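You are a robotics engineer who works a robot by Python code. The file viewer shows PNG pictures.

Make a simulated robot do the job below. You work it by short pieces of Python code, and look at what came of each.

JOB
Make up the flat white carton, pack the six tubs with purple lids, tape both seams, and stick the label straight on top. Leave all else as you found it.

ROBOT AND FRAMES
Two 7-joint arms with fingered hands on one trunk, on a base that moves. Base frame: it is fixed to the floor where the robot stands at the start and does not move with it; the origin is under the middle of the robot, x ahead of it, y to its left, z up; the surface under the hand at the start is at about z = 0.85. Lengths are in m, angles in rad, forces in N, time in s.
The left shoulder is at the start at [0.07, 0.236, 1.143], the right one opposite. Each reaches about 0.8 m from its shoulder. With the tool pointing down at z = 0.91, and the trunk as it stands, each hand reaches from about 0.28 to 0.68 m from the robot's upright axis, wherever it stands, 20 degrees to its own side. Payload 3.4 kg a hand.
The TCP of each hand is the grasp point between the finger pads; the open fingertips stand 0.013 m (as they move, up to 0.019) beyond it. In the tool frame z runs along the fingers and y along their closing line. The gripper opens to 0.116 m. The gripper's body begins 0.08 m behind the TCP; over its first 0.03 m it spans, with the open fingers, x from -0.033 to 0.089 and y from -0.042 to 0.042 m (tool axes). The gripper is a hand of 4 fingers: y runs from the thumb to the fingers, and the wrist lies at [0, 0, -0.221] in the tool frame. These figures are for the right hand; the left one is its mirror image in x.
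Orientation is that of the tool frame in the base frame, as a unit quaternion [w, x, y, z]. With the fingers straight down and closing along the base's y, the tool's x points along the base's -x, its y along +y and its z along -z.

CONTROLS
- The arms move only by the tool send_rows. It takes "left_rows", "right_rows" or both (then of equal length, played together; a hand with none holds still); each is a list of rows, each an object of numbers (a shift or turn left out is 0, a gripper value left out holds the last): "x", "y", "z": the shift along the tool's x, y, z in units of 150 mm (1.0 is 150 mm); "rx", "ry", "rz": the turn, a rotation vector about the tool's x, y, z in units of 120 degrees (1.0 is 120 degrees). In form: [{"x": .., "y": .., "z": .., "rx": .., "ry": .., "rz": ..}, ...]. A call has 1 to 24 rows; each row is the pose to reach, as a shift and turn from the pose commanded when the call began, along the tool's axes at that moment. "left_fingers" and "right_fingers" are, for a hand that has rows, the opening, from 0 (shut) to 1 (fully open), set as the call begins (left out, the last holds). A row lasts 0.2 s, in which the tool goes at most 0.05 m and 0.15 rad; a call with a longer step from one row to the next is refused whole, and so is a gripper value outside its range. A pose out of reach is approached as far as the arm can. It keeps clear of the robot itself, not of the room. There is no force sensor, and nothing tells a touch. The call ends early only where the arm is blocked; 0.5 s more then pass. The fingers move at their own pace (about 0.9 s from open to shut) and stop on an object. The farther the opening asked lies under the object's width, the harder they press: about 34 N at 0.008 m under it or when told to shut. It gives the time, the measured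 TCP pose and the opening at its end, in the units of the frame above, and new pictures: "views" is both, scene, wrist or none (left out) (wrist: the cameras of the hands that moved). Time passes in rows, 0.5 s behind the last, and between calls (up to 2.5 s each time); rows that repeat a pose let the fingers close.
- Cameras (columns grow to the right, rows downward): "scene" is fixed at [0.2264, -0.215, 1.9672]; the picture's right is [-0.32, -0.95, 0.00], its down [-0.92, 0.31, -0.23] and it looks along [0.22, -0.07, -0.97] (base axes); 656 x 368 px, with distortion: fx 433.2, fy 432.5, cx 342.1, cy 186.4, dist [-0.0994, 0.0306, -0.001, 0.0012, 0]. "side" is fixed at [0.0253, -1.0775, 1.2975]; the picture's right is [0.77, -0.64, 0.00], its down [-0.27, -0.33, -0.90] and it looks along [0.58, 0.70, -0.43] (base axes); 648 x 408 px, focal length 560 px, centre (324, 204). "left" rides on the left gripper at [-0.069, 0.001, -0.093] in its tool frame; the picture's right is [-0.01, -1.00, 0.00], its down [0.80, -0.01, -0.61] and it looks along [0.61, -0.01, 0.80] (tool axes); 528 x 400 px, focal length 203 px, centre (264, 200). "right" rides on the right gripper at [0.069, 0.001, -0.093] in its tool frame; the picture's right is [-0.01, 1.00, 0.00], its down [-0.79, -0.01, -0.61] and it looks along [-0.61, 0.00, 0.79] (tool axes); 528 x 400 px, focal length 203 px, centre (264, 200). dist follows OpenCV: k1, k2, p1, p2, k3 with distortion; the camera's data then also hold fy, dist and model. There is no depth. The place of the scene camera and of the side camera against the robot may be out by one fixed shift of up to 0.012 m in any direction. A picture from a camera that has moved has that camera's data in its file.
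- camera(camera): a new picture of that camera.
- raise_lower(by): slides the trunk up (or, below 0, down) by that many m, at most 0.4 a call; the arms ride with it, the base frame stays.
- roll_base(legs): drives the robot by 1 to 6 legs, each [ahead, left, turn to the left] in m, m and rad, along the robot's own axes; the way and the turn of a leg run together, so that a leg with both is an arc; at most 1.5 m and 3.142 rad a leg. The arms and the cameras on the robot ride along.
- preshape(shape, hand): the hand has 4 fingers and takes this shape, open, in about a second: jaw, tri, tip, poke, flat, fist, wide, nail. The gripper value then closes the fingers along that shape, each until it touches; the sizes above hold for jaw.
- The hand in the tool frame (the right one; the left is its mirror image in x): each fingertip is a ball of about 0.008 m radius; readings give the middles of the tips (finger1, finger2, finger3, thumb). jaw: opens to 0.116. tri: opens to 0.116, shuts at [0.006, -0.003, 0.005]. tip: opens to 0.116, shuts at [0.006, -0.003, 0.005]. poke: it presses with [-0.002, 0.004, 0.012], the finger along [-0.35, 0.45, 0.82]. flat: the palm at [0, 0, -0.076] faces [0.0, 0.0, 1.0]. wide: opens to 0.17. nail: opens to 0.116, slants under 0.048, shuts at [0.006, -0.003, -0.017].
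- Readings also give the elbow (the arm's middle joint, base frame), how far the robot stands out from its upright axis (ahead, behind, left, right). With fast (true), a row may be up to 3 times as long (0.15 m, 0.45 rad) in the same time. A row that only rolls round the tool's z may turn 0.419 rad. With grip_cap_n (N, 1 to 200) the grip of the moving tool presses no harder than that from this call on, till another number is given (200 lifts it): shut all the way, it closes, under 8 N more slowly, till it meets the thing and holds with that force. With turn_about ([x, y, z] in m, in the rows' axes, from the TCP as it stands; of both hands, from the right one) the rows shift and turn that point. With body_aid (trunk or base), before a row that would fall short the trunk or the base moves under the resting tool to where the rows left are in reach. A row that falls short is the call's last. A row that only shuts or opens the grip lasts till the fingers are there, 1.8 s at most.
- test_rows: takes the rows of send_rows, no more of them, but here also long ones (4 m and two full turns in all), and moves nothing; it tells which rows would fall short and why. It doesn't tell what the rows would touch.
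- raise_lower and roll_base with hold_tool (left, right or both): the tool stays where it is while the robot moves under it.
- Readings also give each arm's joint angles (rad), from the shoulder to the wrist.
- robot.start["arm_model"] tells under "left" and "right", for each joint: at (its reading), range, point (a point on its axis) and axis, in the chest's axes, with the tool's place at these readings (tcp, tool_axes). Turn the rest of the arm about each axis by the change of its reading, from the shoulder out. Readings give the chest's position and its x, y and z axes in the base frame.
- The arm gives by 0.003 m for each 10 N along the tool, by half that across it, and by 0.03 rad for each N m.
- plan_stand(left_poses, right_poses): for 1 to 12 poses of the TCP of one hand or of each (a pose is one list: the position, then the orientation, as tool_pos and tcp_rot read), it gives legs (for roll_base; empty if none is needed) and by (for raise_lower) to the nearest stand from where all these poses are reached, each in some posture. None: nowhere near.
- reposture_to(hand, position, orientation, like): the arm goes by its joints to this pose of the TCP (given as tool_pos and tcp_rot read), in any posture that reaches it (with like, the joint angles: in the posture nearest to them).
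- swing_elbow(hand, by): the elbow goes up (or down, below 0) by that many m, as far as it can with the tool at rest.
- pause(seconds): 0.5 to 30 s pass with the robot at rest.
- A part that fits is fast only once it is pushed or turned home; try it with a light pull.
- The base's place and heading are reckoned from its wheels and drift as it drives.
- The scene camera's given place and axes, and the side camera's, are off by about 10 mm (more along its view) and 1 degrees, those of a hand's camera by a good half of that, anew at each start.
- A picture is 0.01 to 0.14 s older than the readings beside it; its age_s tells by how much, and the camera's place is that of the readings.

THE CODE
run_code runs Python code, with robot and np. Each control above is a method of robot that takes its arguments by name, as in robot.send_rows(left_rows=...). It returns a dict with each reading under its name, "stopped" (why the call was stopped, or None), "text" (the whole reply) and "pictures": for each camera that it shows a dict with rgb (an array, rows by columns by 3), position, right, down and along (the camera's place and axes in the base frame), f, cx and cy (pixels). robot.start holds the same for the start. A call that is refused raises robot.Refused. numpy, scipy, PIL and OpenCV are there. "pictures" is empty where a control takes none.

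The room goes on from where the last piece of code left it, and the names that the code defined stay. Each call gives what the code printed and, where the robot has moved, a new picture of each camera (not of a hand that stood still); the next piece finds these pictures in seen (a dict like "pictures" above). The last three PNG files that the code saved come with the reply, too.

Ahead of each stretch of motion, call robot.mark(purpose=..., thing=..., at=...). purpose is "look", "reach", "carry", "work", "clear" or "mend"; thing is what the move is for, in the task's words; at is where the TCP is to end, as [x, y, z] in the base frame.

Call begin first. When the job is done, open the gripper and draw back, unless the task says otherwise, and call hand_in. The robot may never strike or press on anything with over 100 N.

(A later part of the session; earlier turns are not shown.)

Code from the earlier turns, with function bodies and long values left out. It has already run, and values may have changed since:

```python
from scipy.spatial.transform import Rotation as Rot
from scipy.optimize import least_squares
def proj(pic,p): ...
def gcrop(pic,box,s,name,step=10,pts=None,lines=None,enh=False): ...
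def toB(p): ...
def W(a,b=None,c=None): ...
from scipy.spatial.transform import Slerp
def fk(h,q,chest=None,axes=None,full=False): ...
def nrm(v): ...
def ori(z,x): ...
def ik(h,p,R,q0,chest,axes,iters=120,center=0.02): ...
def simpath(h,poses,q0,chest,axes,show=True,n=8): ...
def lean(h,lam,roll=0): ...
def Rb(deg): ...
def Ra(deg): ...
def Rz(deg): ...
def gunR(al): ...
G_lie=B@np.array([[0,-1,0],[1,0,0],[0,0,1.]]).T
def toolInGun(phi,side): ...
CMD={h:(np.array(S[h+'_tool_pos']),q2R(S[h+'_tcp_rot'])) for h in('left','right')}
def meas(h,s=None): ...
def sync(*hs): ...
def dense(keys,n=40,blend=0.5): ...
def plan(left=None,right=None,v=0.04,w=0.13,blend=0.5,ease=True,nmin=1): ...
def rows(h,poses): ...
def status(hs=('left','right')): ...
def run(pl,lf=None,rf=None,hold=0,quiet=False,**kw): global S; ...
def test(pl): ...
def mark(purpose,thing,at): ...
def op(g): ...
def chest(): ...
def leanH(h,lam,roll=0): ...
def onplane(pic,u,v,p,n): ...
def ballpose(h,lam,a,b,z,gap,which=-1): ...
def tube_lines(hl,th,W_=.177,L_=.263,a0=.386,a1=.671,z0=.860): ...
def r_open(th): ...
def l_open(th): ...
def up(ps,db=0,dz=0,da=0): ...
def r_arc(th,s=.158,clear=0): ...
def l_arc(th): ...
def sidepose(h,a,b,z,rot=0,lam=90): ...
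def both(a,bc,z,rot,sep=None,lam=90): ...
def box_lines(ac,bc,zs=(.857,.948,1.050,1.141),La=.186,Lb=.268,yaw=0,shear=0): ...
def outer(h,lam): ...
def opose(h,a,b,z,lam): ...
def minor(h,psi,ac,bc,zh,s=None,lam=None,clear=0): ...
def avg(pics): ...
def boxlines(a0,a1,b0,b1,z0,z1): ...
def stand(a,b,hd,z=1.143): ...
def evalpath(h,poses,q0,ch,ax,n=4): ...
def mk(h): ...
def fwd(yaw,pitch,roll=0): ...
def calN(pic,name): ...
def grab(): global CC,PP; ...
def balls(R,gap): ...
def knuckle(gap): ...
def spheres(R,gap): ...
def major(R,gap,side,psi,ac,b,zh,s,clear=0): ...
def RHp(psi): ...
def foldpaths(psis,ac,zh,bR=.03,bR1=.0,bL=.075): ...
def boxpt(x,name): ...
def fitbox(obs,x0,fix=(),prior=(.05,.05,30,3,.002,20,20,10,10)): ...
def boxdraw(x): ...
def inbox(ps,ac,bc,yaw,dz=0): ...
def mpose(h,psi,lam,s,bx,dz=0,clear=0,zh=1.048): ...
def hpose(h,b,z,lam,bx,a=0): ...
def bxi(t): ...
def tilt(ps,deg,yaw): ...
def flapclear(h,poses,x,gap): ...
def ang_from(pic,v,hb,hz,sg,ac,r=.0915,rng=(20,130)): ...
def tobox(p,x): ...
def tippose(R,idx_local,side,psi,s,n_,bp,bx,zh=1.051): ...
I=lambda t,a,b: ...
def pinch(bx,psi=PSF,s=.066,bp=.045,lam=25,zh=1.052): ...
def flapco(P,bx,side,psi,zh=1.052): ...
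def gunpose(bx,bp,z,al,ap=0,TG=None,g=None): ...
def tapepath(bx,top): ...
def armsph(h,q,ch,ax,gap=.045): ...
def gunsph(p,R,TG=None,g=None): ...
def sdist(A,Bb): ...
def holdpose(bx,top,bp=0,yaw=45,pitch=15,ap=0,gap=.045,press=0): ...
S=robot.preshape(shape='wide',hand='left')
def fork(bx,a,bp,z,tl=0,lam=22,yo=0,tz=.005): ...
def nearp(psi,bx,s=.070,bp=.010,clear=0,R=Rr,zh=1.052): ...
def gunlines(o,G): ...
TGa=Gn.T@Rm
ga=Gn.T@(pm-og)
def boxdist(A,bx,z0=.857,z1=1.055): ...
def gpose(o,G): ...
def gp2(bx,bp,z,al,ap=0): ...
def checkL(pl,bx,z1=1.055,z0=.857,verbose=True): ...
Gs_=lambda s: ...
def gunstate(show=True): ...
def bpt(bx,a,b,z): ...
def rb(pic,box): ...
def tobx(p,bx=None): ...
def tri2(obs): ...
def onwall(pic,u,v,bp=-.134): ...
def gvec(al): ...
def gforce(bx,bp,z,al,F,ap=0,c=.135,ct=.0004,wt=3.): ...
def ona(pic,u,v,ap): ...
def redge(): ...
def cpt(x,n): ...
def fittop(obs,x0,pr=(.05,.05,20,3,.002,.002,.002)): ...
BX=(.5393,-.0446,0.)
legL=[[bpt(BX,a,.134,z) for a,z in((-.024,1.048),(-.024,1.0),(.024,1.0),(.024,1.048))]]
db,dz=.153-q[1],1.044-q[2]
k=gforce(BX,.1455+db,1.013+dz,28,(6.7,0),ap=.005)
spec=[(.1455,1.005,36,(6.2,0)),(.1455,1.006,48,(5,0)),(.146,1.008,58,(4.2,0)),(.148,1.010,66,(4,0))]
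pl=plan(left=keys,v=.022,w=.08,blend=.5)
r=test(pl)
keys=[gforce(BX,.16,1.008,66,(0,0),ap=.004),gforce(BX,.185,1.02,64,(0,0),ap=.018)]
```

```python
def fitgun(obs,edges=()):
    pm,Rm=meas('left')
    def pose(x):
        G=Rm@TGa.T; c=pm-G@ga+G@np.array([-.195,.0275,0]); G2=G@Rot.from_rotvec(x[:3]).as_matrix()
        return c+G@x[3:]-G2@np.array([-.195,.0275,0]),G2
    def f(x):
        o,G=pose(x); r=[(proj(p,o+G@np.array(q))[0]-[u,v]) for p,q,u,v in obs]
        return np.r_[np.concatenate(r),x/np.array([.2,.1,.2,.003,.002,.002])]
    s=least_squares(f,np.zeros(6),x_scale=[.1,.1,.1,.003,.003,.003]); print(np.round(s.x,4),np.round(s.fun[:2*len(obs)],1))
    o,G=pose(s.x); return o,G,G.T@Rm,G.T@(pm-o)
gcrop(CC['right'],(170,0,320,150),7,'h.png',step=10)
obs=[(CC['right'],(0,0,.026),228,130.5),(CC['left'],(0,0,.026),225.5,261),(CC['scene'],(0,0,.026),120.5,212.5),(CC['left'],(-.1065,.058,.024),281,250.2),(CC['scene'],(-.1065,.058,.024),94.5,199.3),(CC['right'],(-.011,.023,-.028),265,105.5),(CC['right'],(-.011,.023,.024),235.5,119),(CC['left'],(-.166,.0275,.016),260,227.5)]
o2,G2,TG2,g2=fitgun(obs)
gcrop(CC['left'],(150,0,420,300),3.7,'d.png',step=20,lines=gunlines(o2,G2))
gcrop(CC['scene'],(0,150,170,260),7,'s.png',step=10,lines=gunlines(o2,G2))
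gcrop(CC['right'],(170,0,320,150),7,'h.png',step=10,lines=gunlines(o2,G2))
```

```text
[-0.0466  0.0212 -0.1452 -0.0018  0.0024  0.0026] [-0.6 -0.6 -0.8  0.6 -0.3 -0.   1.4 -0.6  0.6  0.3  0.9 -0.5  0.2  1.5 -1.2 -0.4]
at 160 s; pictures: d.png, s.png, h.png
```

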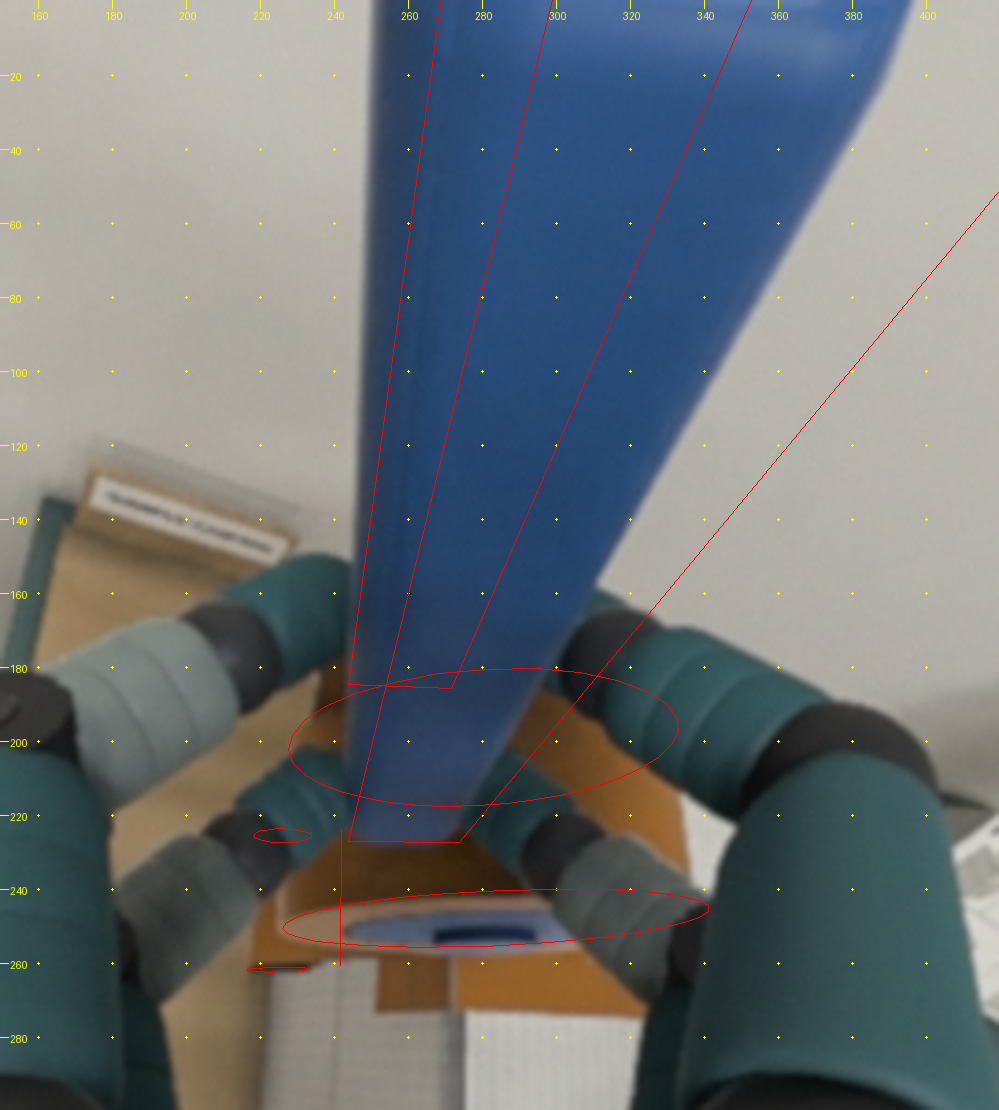

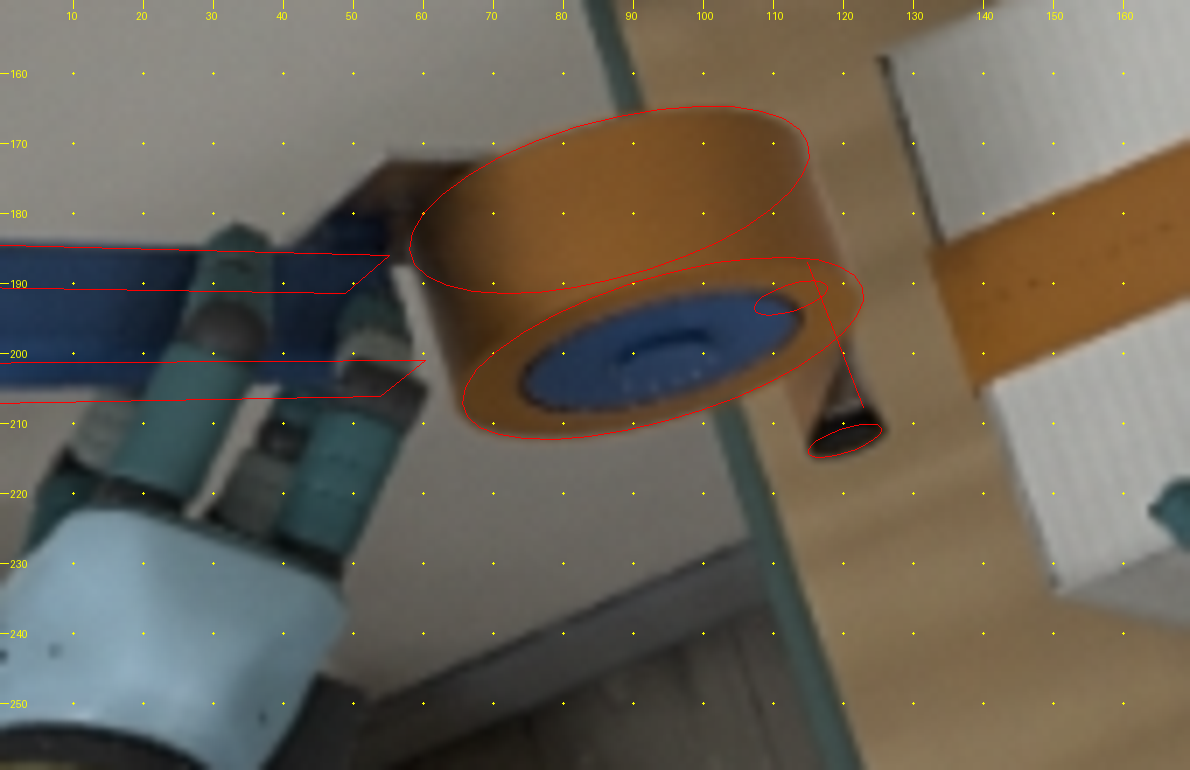

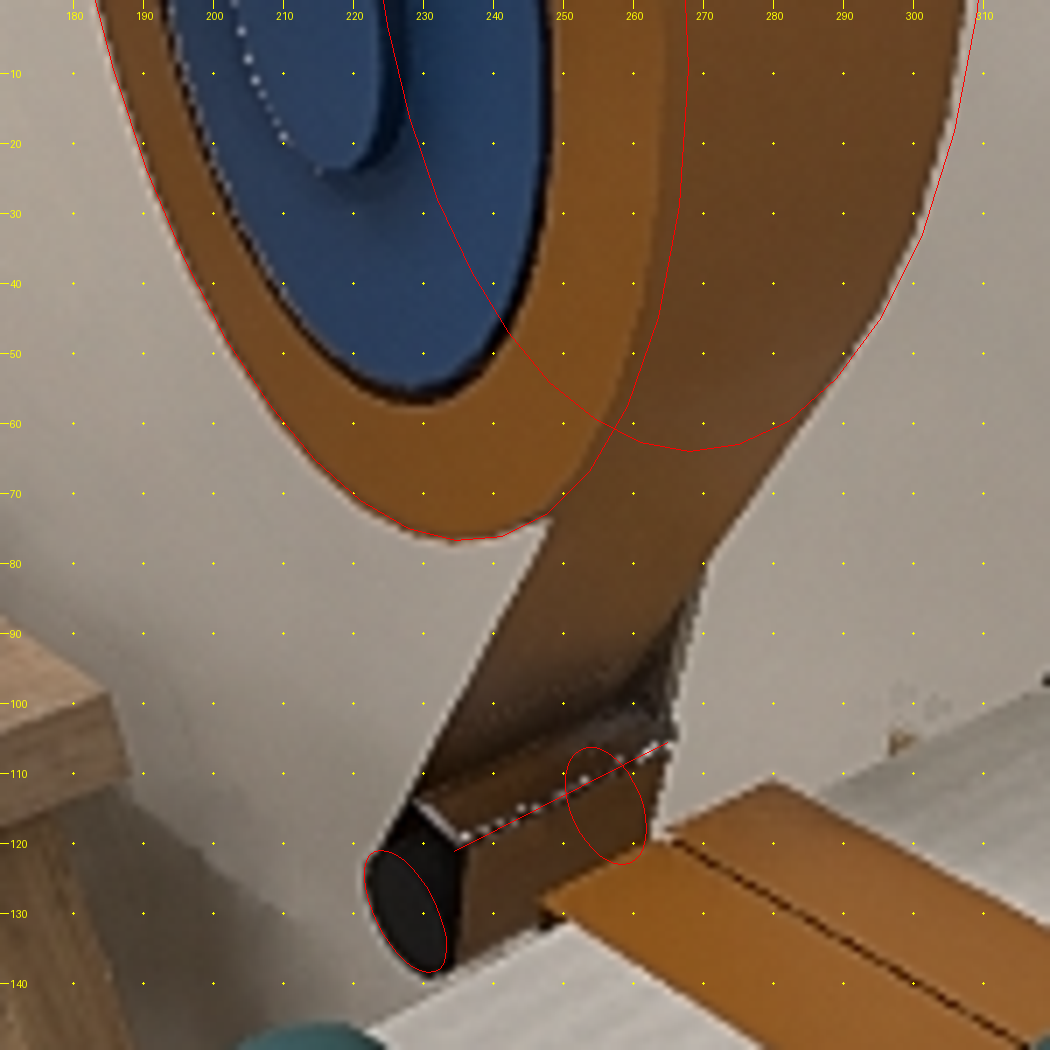

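```python
TGa0,ga0=TGa,ga
Gadj=Rot.from_rotvec([0,0,.015]).as_matrix(); TGa=Gadj.T@TG2; ga=g2
o_home=W(.6855,-.1175,.888)
Gc=CMD['left'][1]@TGa.T; sl=Slerp([0,1],Rot.from_matrix([Gc,G_lie])); Gs_=lambda s:sl(s).as_matrix()
lk=[gpose(W(.635,.125,1.08),Gs_(.3)),gpose(W(.69,-.03,1.09),Gs_(.75)),gpose(o_home+W(.006,0,.10),G_lie),gpose(o_home+W(0,0,.0005),G_lie)]
def sideR(camdir,lam=90):
    "right hand pointing +b (pitched down by 90-lam); camdir angle: 0 top, -90 near, +90 far"
    return Ra(-(90-lam))@Rb(camdir)@ori((0,1,0),(0,0,1))
def sideL(camdir,lam=90): return Ra(90-lam)@Rb(camdir)@ori((0,-1,0),(0,0,-1))
print(toB(sideR(-90)[:,0]),toB(-sideL(-180)[:,0]),toB(sideR(0,70)[:,2]),toB(sideL(0,70)[:,2]))
ZG=.982
preR=(W(BX[0],BX[1]-.142-.005-.022,ZG),sideR(-90))
rk=[(W(.455,-.03,1.115),fwd(50,15)),(W(.47,-.17,1.11),Rz(-20)@sideR(-30,78)),(W(.525,-.235,1.04),sideR(-75,86)),preR]
pl=plan(left=lk,right=rk,v=.04,w=.12)
checkL(pl,BX)
ch,ax=chest(); q=np.array(S['right_joint angles'])
for p,R in pl['right']:
    q,e,el=ik('right',p,R,q,ch,ax,iters=40,center=.003); A=armsph('right',q,ch,ax,.03)
    print(f'e{e:.3f}',np.round(q,2),np.round(toB(el),2),boxdist(A,BX))
r=test(pl)
```

```text
[-1. -0.  0.] [-0. -0. -1.] [ 0.      0.9397 -0.342 ] [-0.     -0.9397 -0.342 ]
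0 e0.000 [ 2.1   1.71 -1.41  2.25 -1.61  1.13 -0.47] gun-box (0.019, 4) arm-box (0.168, 23) gun-R (0.11, 3, 23) L-R (0.202, 28, 23) amax 0.632 zmin 1.012
1 e0.000 [ 2.08  1.59 -1.41  2.1  -1.6   1.19 -0.41] gun-box (0.02, 4) arm-box (0.178, 23) gun-R (0.135, 3, 17) L-R (0.204, 0, 28) amax 0.657 zmin 1.021
2 e0.000 [ 2.07  1.47 -1.41  1.94 -1.58  1.25 -0.37] gun-box (0.023, 4) arm-box (0.186, 17) gun-R (0.159, 3, 17) L-R (0.206, 0, 28) amax 0.683 zmin 1.032
3 e0.000 [ 2.06  1.35 -1.41  1.75 -1.56  1.31 -0.35] gun-box (0.027, 2) arm-box (0.195, 17) gun-R (0.181, 4, 17) L-R (0.209, 0, 28) amax 0.709 zmin 1.044
4 e0.000 [ 2.06  1.24 -1.42  1.59 -1.54  1.36 -0.32] gun-box (0.023, 1) arm-box (0.198, 17) gun-R (0.189, 2, 17) L-R (0.214, 0, 28) amax 0.731 zmin 1.053
5 e0.000 [ 2.05  1.15 -1.43  1.47 -1.52  1.4  -0.26] gun-box (0.015, 1) arm-box (0.192, 17) gun-R (0.191, 2, 17) L-R (0.225, 0, 28) amax 0.747 zmin 1.056
6 e0.000 [ 2.03  1.08 -1.44  1.38 -1.5   1.43 -0.19] gun-box (0.014, 1) arm-box (0.181, 17) gun-R (0.191, 2, 17) L-R (0.239, 0, 28) amax 0.759 zmin 1.056
7 e0.000 [ 2.01  1.01 -1.46  1.3  -1.47  1.46 -0.12] gun-box (0.017, 1) arm-box (0.167, 17) gun-R (0.19, 2, 17) L-R (0.256, 0, 28) amax 0.769 zmin 1.056
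8 e0.000 [ 1.99  0.94 -1.47  1.2  -1.44  1.48 -0.06] gun-box (0.023, 1) arm-box (0.155, 17) gun-R (0.192, 2, 17) L-R (0.274, 0, 28) amax 0.780 zmin 1.056
9 e0.000 [ 1.97  0.86 -1.48  1.09 -1.4   1.5  -0.  ] gun-box (0.03, 1) arm-box (0.144, 17) gun-R (0.195, 2, 29) L-R (0.293, 0, 28) amax 0.792 zmin 1.057
10 e0.000 [ 1.95  0.78 -1.48  0.97 -1.36  1.53  0.04] gun-box (0.04, 1) arm-box (0.135, 17) gun-R (0.199, 2, 29) L-R (0.31, 1, 23) amax 0.804 zmin 1.058
11 e0.000 [ 1.91  0.72 -1.49  0.88 -1.32  1.54  0.09] gun-box (0.046, 1) arm-box (0.123, 18) gun-R (0.201, 2, 29) L-R (0.325, 1, 23) amax 0.813 zmin 1.055
12 e0.000 [ 1.88  0.69 -1.49  0.84 -1.29  1.54  0.14] gun-box (0.048, 1) arm-box (0.109, 19) gun-R (0.198, 2, 29) L-R (0.339, 1, 23) amax 0.818 zmin 1.048
13 e0.000 [ 1.84  0.69 -1.49  0.86 -1.27  1.53  0.2 ] gun-box (0.046, 1) arm-box (0.093, 20) gun-R (0.193, 2, 29) L-R (0.344, 22, 17) amax 0.818 zmin 1.037
14 e0.000 [ 1.8   0.71 -1.49  0.9  -1.24  1.5   0.26] gun-box (0.043, 2) arm-box (0.076, 21) gun-R (0.187, 2, 29) L-R (0.337, 21, 29) amax 0.817 zmin 1.021
15 e0.000 [ 1.76  0.72 -1.49  0.94 -1.22  1.47  0.31] gun-box (0.042, 2) arm-box (0.059, 22) gun-R (0.184, 2, 29) L-R (0.33, 22, 29) amax 0.815 zmin 1.003
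16 e0.000 [ 1.72  0.73 -1.49  0.97 -1.2   1.45  0.36] gun-box (0.043, 2) arm-box (0.044, 22) gun-R (0.186, 2, 29) L-R (0.324, 22, 29) amax 0.814 zmin 0.984
17 e0.000 [ 1.67  0.73 -1.49  0.99 -1.18  1.42  0.4 ] gun-box (0.045, 2) arm-box (0.033, 22) gun-R (0.203, 2, 29) L-R (0.325, 22, 29) amax 0.812 zmin 0.965
18 e0.000 [ 1.63  0.73 -1.49  1.01 -1.16  1.38  0.43] gun-box (0.046, 2) arm-box (0.03, 22) gun-R (0.246, 2, 29) L-R (0.352, 0, 2) amax 0.811 zmin 0.945
19 e0.000 [ 1.58  0.74 -1.5   1.02 -1.15  1.34  0.45] gun-box (0.047, 2) arm-box (0.027, 22) gun-R (0.263, 2, 35) L-R (0.352, 0, 2) amax 0.809 zmin 0.920
20 e0.000 [ 1.51  0.75 -1.51  1.04 -1.15  1.28  0.44] gun-box (0.046, 0) arm-box (0.025, 22) gun-R (0.288, 2, 35) L-R (0.351, 0, 2) amax 0.807 zmin 0.884
21 e0.000 [ 1.44  0.75 -1.51  1.04 -1.15  1.21  0.4 ] gun-box (0.044, 0) arm-box (0.023, 22) gun-R (0.319, 2, 35) L-R (0.362, 0, 0) amax 0.805 zmin 0.846
22 e0.000 [ 1.41  0.74 -1.52  1.03 -1.15  1.18  0.38] gun-box (0.043, 0) arm-box (0.022, 22) gun-R (0.324, 2, 35) L-R (0.347, 0, 2) amax 0.803 zmin 0.829
e0.000 [ 1.33  0.48 -1.43  2.41 -2.85  1.06 -0.37] [ 0.36 -0.46  1.09] (-0.003, 29)
e0.000 [ 1.35  0.51 -1.4   2.43 -2.8   1.05 -0.38] [ 0.36 -0.47  1.09] (0.005, 29)
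e0.000 [ 1.37  0.55 -1.38  2.45 -2.75  1.03 -0.4 ] [ 0.35 -0.47  1.1 ] (0.014, 29)
e0.000 [ 1.38  0.58 -1.36  2.46 -2.7   1.01 -0.41] [ 0.35 -0.48  1.1 ] (0.022, 29)
e0.000 [ 1.4   0.64 -1.34  2.48 -2.66  0.95 -0.46] [ 0.34 -0.5   1.11] (0.029, 29)
e0.000 [ 1.41  0.74 -1.34  2.5  -2.61  0.84 -0.54] [ 0.32 -0.52  1.12] (0.03, 35)
e0.000 [ 1.39  0.86 -1.32  2.51 -2.53  0.7  -0.69] [ 0.3  -0.54  1.12] (0.029, 35)
e0.000 [ 1.43  0.99 -1.36  2.51 -2.43  0.53 -0.86] [ 0.27 -0.56  1.13] (0.026, 35)
e0.000 [ 1.52  1.1  -1.46  2.49 -2.26  0.36 -1.1 ] [ 0.25 -0.58  1.14] (0.024, 35)
e0.000 [ 1.74  1.18 -1.69  2.46 -1.87  0.2  -1.54] [ 0.23 -0.59  1.16] (0.022, 35)
e0.000 [ 1.68  1.25 -1.64  2.42 -1.12  0.22 -2.41] [ 0.21 -0.59  1.15] (0.02, 36)
e0.000 [ 1.43  1.29 -1.41  2.36 -0.8   0.34 -2.88] [ 0.2  -0.6   1.13] (0.013, 37)
e0.000 [ 0.86  1.23 -0.83  2.29 -0.88  0.53 -3.  ] [ 0.19 -0.59  1.09] (0.007, 36)
e0.000 [ 0.42  0.91 -0.33  2.21 -1.15  0.86 -3.  ] [ 0.2  -0.55  1.  ] (0.002, 35)
e0.014 [ 0.3   0.29  0.02  2.15 -1.52  1.45 -3.  ] [ 0.23 -0.37  0.89] (0.005, 35)
e0.058 [ 0.3   0.29  0.03  2.12 -1.49  1.49 -3.  ] [ 0.23 -0.37  0.89] (0.009, 35)
e0.089 [ 0.34  0.29  0.04  2.11 -1.47  1.53 -3.  ] [ 0.24 -0.37  0.9 ] (0.013, 35)
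e0.110 [ 0.43  0.27  0.07  2.12 -1.45  1.62 -3.  ] [ 0.26 -0.37  0.91] (0.032, 35)
e0.158 [ 0.45 -0.13  0.26  2.03 -1.58  2.01 -3.  ] [ 0.25 -0.37  0.91] (0.02, 35)
e0.177 [ 0.61 -0.23  0.45  2.06 -1.58  2.01 -3.  ] [ 0.29 -0.35  0.92] (0.092, 35)
e0.213 [ 0.6  -0.23  0.44  2.11 -1.55  2.01 -3.  ] [ 0.28 -0.35  0.92] (0.093, 35)
e0.249 [ 0.58 -0.23  0.43  2.16 -1.54  2.01 -3.  ] [ 0.28 -0.35  0.92] (0.092, 35)
e0.265 [ 0.57 -0.23  0.42  2.19 -1.54  2.01 -3.  ] [ 0.28 -0.35  0.92] (0.092, 35)
23 rows: right hand would fall short: row 15, 16, 17, 18, 19, 20, 21, 22, 23 (row 15: joint 7 at its end (1 is at the shoulder); short by 0.003 m and 0.035 rad; another posture of the arm reaches the last pose; with body_aid the robot looks for a place from which the rows are in reach)
left fingertips at the last pose, as now bent (base frame): [[0.685, 0.156, 0.876], [0.689, 0.123, 0.896], [0.719, 0.13, 0.897], [0.715, 0.162, 0.878]]
right fingertips at the last pose, as now bent (base frame): [[0.54, -0.159, 1.016], [0.578, -0.154, 1.014], [0.577, -0.155, 0.954], [0.54, -0.158, 0.955]]
at 160 s; pictures: scene, side
```

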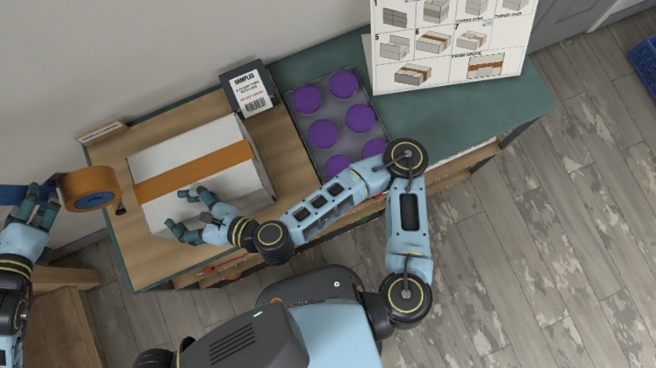

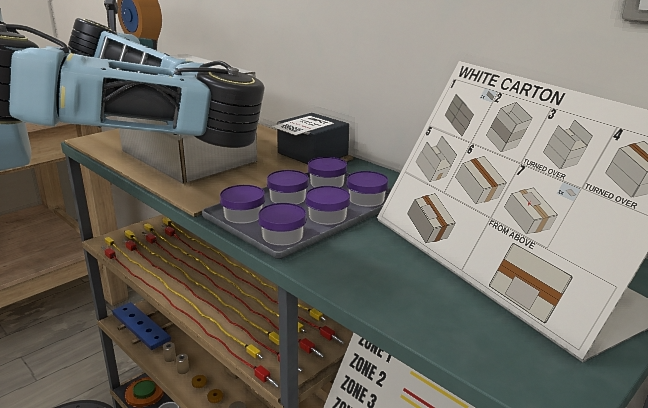

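```python
preR=(W(BX[0],BX[1]-.142-.005-.024,ZG),sideR(90))
rk=[(W(.455,-.03,1.12),fwd(50,15)),(W(.475,-.175,1.135),Rz(-20)@sideR(40,80)),(W(.525,-.245,1.06),sideR(80,87)),preR]
pl=plan(left=lk,right=rk,v=.04,w=.12)
q=np.array(S['right_joint angles'])
for p,R in pl['right']:
    q,e,el=ik('right',p,R,q,ch,ax,iters=40,center=.003); A=armsph('right',q,ch,ax,.03)
    print(f'e{e:.3f}',np.round(q,2),np.round(toB(el),2),boxdist(A,BX))
r=test(pl)
def gripR(a,b,z,cam,lam=90): R=sideR(cam,lam); return W(a,b,z)-R[:,2]*.005,R
def gripL(a,b,z,cam,lam=90): R=sideL(cam,lam); return W(a,b,z)-R[:,2]*.005,R
fl=[(.539,-.045,.982,0),(.535,-.045,1.04,25),(.53,-.045,1.045,90),(.53,-.05,1.02,150),(.53,-.055,.96,180),(.53,-.055,.928,180)]
print('flip')
simpath('right',[(str(t),*gripR(a,b-.138,z,90+t)) for a,b,z,t in fl]+[('lean',*gripR(.53,-.055-.145,.93,270,72))],q,ch,ax)
qL,_,_=ik('left',*lk[-1],[1.41,.74,-1.52,1.03,-1.15,1.18,.38],ch,ax)
qL=simpath('left',[('up',W(.70,.12,1.0),lk[-1][1]),('pre',*gripL(.539,.12,.982,-180))],qL,ch,ax)
simpath('left',[(str(t),*gripL(a,b+.138,z,-180+t)) for a,b,z,t in fl],qL,ch,ax);
```

```text
e0.000 [ 1.33  0.48 -1.43  2.41 -2.85  1.06 -0.37] [ 0.36 -0.46  1.09] (-0.002, 29)
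e0.000 [ 1.35  0.51 -1.4   2.43 -2.79  1.05 -0.38] [ 0.36 -0.47  1.09] (0.008, 29)
e0.000 [ 1.37  0.55 -1.37  2.45 -2.74  1.03 -0.4 ] [ 0.35 -0.47  1.1 ] (0.017, 29)
e0.000 [ 1.4   0.58 -1.34  2.46 -2.68  1.01 -0.42] [ 0.35 -0.48  1.11] (0.027, 29)
e0.000 [ 1.4   0.65 -1.31  2.48 -2.6   0.95 -0.43] [ 0.34 -0.5   1.11] (0.034, 29)
e0.000 [ 1.39  0.75 -1.27  2.49 -2.5   0.85 -0.45] [ 0.32 -0.52  1.11] (0.037, 29)
e0.000 [ 1.38  0.87 -1.24  2.49 -2.36  0.72 -0.49] [ 0.3  -0.54  1.12] (0.038, 29)
e0.000 [ 1.39  0.99 -1.23  2.48 -2.17  0.57 -0.58] [ 0.27 -0.56  1.12] (0.038, 29)
e0.000 [ 1.41  1.1  -1.26  2.46 -1.89  0.44 -0.75] [ 0.25 -0.58  1.13] (0.037, 34)
e0.000 [ 1.42  1.19 -1.27  2.42 -1.5   0.37 -1.06] [ 0.22 -0.59  1.13] (0.036, 33)
e0.000 [ 1.32  1.25 -1.19  2.37 -1.09  0.4  -1.39] [ 0.21 -0.59  1.13] (0.036, 32)
e0.000 [ 1.2   1.27 -1.09  2.29 -0.81  0.48 -1.61] [ 0.2  -0.6   1.12] (0.034, 30)
e0.000 [ 1.13  1.26 -1.04  2.21 -0.64  0.58 -1.72] [ 0.2  -0.6   1.11] (0.029, 29)
e0.000 [ 1.08  1.24 -1.03  2.12 -0.54  0.69 -1.76] [ 0.2  -0.59  1.1 ] (0.023, 29)
e0.000 [ 1.05  1.2  -1.04  2.01 -0.47  0.79 -1.77] [ 0.21 -0.59  1.1 ] (0.025, 29)
e0.000 [ 1.04  1.16 -1.05  1.91 -0.41  0.9  -1.76] [ 0.22 -0.58  1.09] (0.032, 29)
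e0.000 [ 1.03  1.11 -1.07  1.8  -0.37  1.01 -1.74] [ 0.23 -0.58  1.08] (0.043, 29)
e0.000 [ 1.01  1.06 -1.09  1.68 -0.33  1.1  -1.71] [ 0.24 -0.57  1.07] (0.049, 29)
e0.000 [ 0.97  0.99 -1.12  1.61 -0.32  1.12 -1.71] [ 0.25 -0.56  1.06] (0.04, 23)
e0.000 [ 0.93  0.93 -1.15  1.54 -0.32  1.12 -1.73] [ 0.26 -0.55  1.04] (0.029, 23)
e0.000 [ 0.92  0.9  -1.16  1.5  -0.31  1.12 -1.73] [ 0.26 -0.54  1.04] (0.024, 35)
21 rows: every row is in reach
left fingertips at the last pose, as now bent (base frame): [[0.685, 0.156, 0.876], [0.689, 0.123, 0.896], [0.719, 0.13, 0.897], [0.715, 0.162, 0.878]]
right fingertips at the last pose, as now bent (base frame): [[0.578, -0.158, 0.953], [0.54, -0.16, 0.955], [0.54, -0.16, 1.015], [0.578, -0.156, 1.014]]
flip
r 0          err 0.000 worst 0.000 q [ 0.88  0.85 -1.12  1.54 -0.37  1.06 -1.69] elb [ 0.26 -0.54  1.03]
r 25         err 0.000 worst 0.000 q [ 1.01  0.92 -1.16  1.65 -0.32  1.   -1.16] elb [ 0.26 -0.55  1.05]
r 90         err 0.000 worst 0.000 q [ 1.17  0.97 -1.35  1.68 -0.17  0.97 -0.11] elb [ 0.27 -0.56  1.08]
r 150        err 0.000 worst 0.000 q [ 1.23  0.97 -1.51  1.64 -0.08  0.99  0.81] elb [ 0.27 -0.56  1.09]
r 180        err 0.000 worst 0.000 q [ 1.13  0.91 -1.54  1.53 -0.07  1.04  1.2 ] elb [ 0.27 -0.55  1.06]
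r 180        err 0.000 worst 0.000 q [ 1.01  0.86 -1.46  1.45 -0.13  1.08  1.17] elb [ 0.27 -0.54  1.04]
r lean       err 0.000 worst 0.000 q [ 1.19  0.95 -1.51  1.61 -0.45  0.95  1.5 ] elb [ 0.27 -0.55  1.08]
l up         err 0.000 worst 0.000 q [ 1.58  0.86 -1.44  1.1  -1.15  1.42  0.45] elb [0.38 0.3  1.15]
l pre        err 0.000 worst 0.000 q [ 0.85  1.36 -1.23  1.52 -0.04  1.33 -0.38] elb [0.26 0.39 1.1 ]
l 0          err 0.000 worst 0.000 q [ 0.82  1.34 -1.19  1.59 -0.05  1.25 -0.37] elb [0.26 0.39 1.09]
l 25         err 0.000 worst 0.000 q [ 0.9   1.43 -1.15  1.7  -0.04  1.22  0.19] elb [0.25 0.4  1.11]
l 90         err 0.000 worst 0.000 q [ 0.94  1.45 -1.19  1.72 -0.02  1.21  1.32] elb [0.24 0.4  1.12]
l 150        err 0.000 worst 0.000 q [ 0.95  1.42 -1.27  1.7  -0.02  1.21  2.3 ] elb [0.25 0.4  1.11]
l 180        err 0.000 worst 0.000 q [ 0.95  1.33 -1.42  1.6   0.01  1.22  2.67] elb [0.27 0.39 1.09]
l 180        err 0.000 worst 0.000 q [ 0.97  1.28 -1.52  1.52  0.04  1.24  2.58] elb [0.28 0.38 1.08]
at 160 s; pictures: scene, side
```

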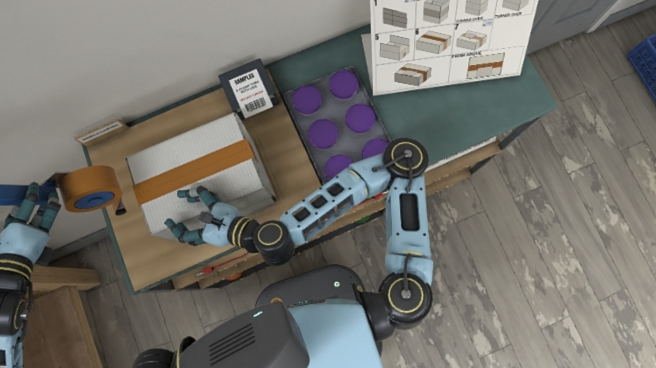

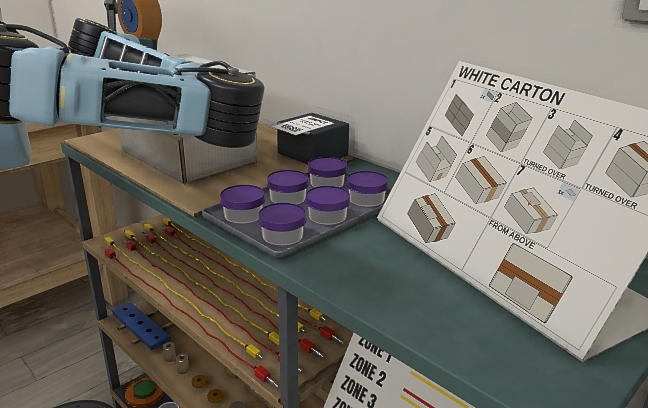

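```python
lk=[gpose(W(.64,.13,1.095),Gs_(.3)),gpose(W(.695,-.03,1.105),Gs_(.75)),gpose(o_home+W(.006,0,.10),G_lie),gpose(o_home+W(0,0,.012),G_lie)]
pl=plan(left=lk,right=rk,v=.042,w=.125)
endL=gpose(o_home+W(0,0,.001),G_lie)
pl['left']+= [gpose(o_home+W(0,0,.005),G_lie),endL]; pl['right']+=[preR]*2
print(len(pl['left']))
mark('carry','tape gun (back to its place)',endL[0])
run(pl)
grab()
gcrop(CC['scene'],(70,70,330,260),4.5,'s.png',step=10,lines=gunlines(o_home,G_lie))
gcrop(CC['left'],(120,0,420,330),3.3,'h.png',step=20,lines=gunlines(o_home,G_lie))
gcrop(CC['side'],(90,30,340,200),4.5,'d.png',step=10,lines=gunlines(o_home,G_lie))
```

```text
22
22 rows
L B [0.7123 0.0769 0.8915] err mm [ 0.8 -0.3  2.7] rot [-0.011  0.005  0.002] open 0.0231 q [ 1.42  0.76 -1.53  1.06 -1.13  1.17  0.39] elb [0.4  0.28 1.11]
R B [ 0.5411 -0.2181  0.9828] err mm [ 1.8 -2.5  0.8] rot [-0.007  0.005  0.002] open 0.0448 q [ 0.9   0.9  -1.14  1.52 -0.34  1.12 -1.72] elb [ 0.26 -0.54  1.04]
t 165.4 stopped None chest [ 0.078  -0.0912  1.1473]
at 165 s; pictures: scene, right, left, side, s.png, h.png, d.png
```

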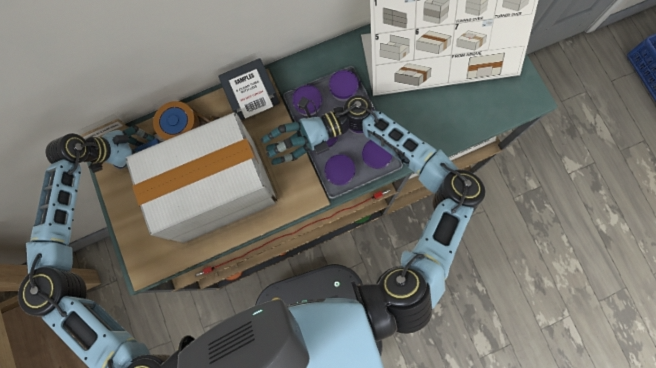

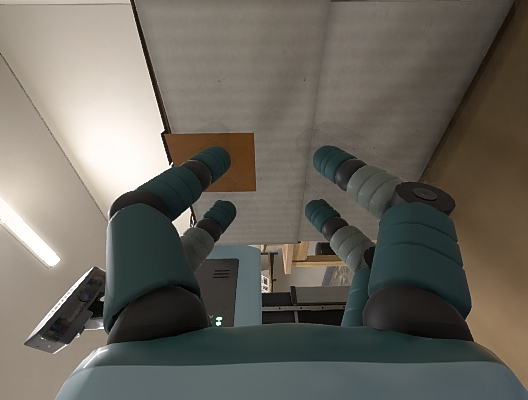

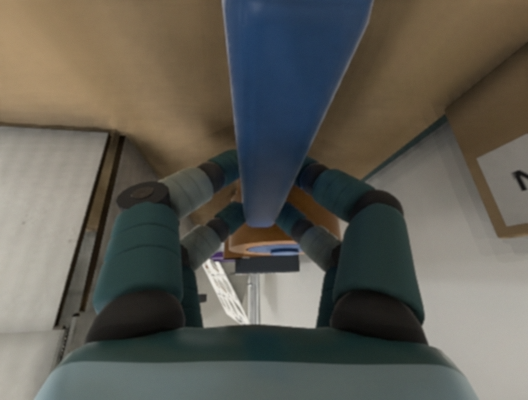

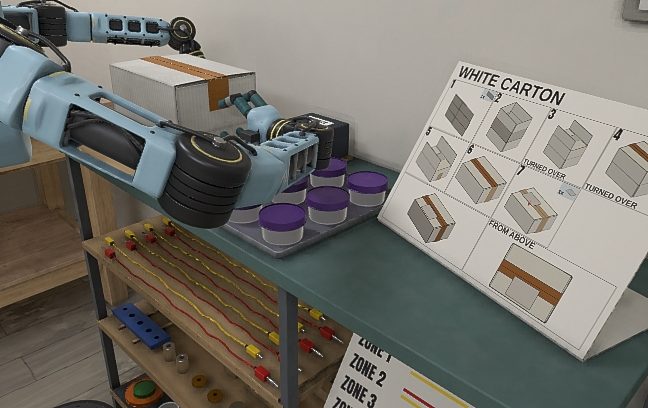

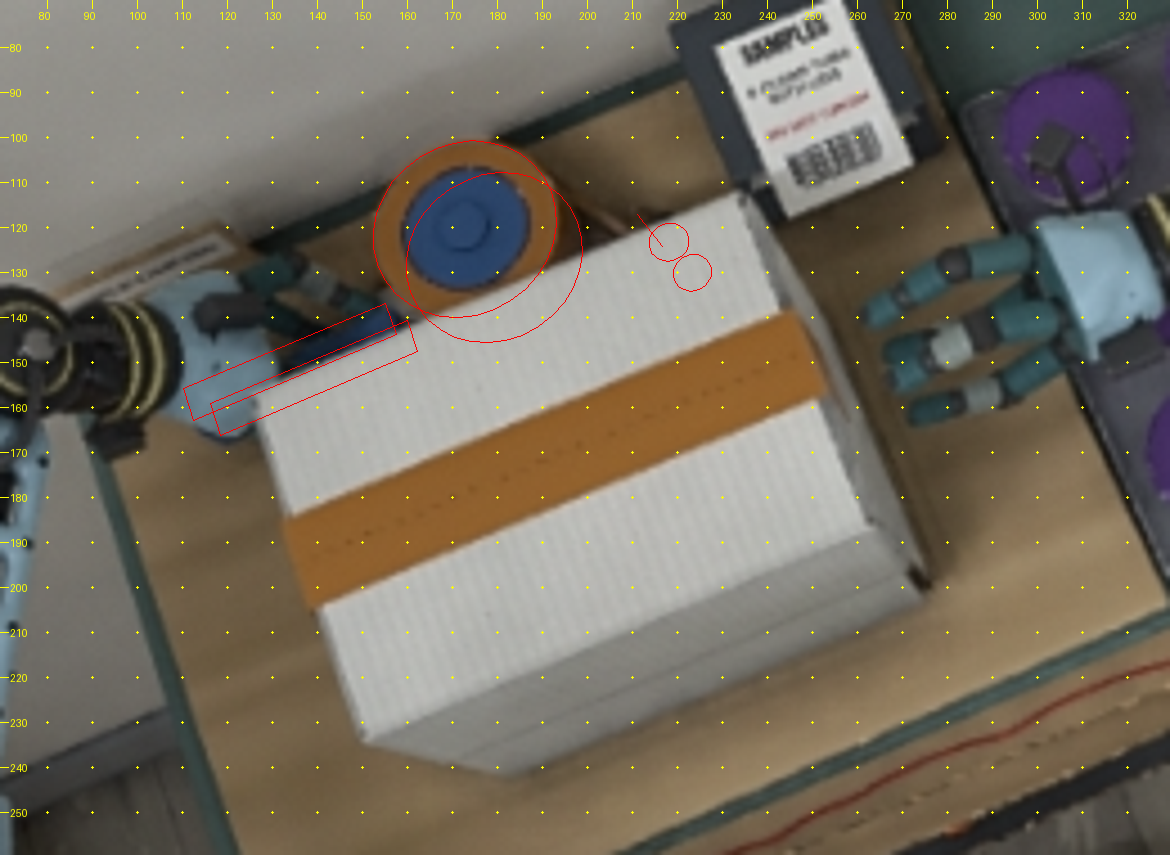

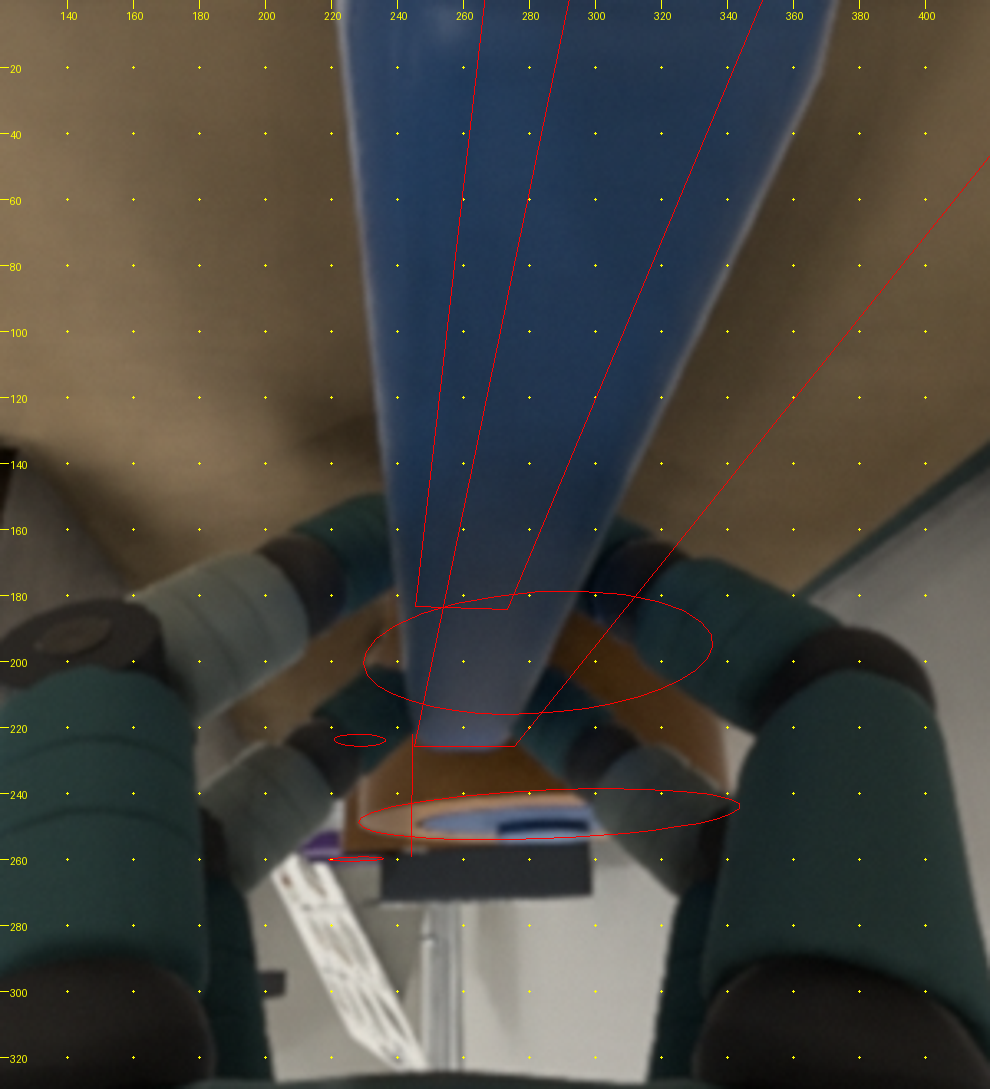

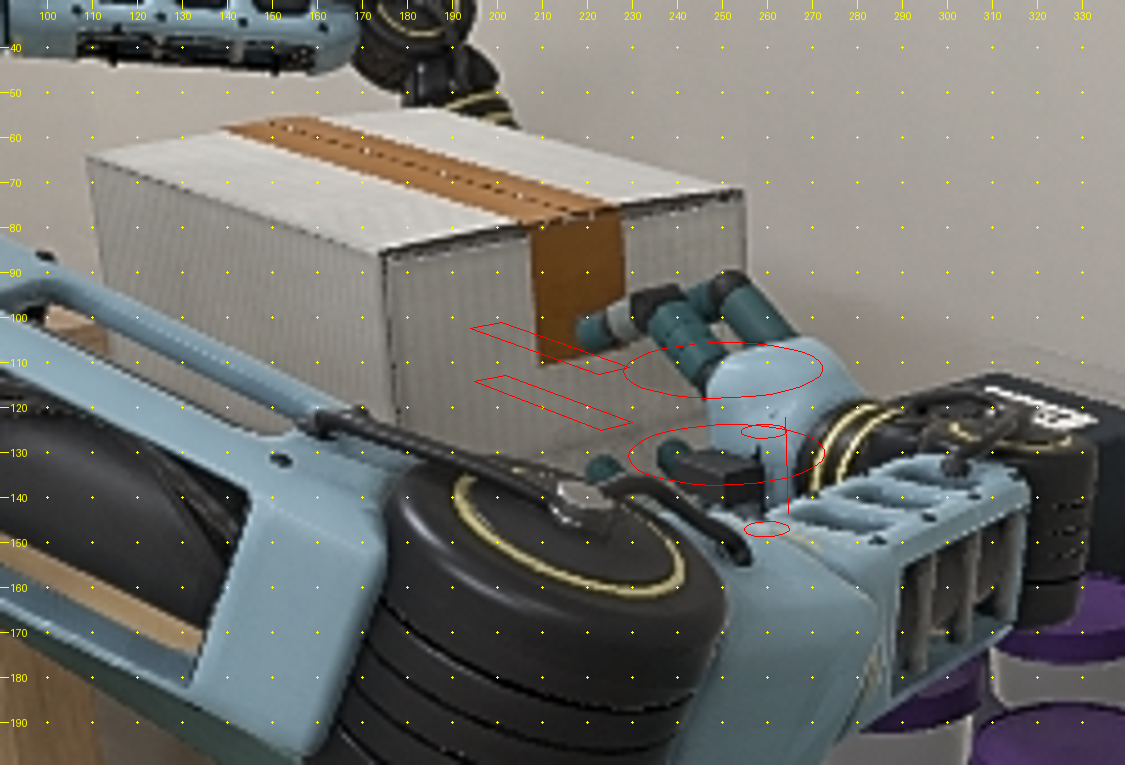

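```python
import inspect
status()
```

```text
L B [0.7123 0.0769 0.8915] err mm [ 0.8 -0.3  2.7] rot [-0.011  0.005  0.002] open 0.0231 q [ 1.42  0.76 -1.53  1.06 -1.13  1.17  0.39] elb [0.4  0.28 1.11]
R B [ 0.5411 -0.2181  0.9828] err mm [ 1.8 -2.5  0.8] rot [-0.007  0.005  0.002] open 0.0448 q [ 0.9   0.9  -1.14  1.52 -0.34  1.12 -1.72] elb [ 0.26 -0.54  1.04]
t 165.4 stopped None chest [ 0.078  -0.0912  1.1473]
at 165 s; pictures: none, as the robot has not moved
```

```python
grab()
from PIL import Image
Image.fromarray(PP['scene']['rgb']).resize((1312,736)).save('s.png')
Image.fromarray(PP['side']['rgb']).resize((1296,816)).save('d.png')
Image.fromarray(np.hstack([PP['left']['rgb'],PP['right']['rgb']])).save('w.png')
```

```text
at 165 s; pictures: s.png, d.png, w.png
```

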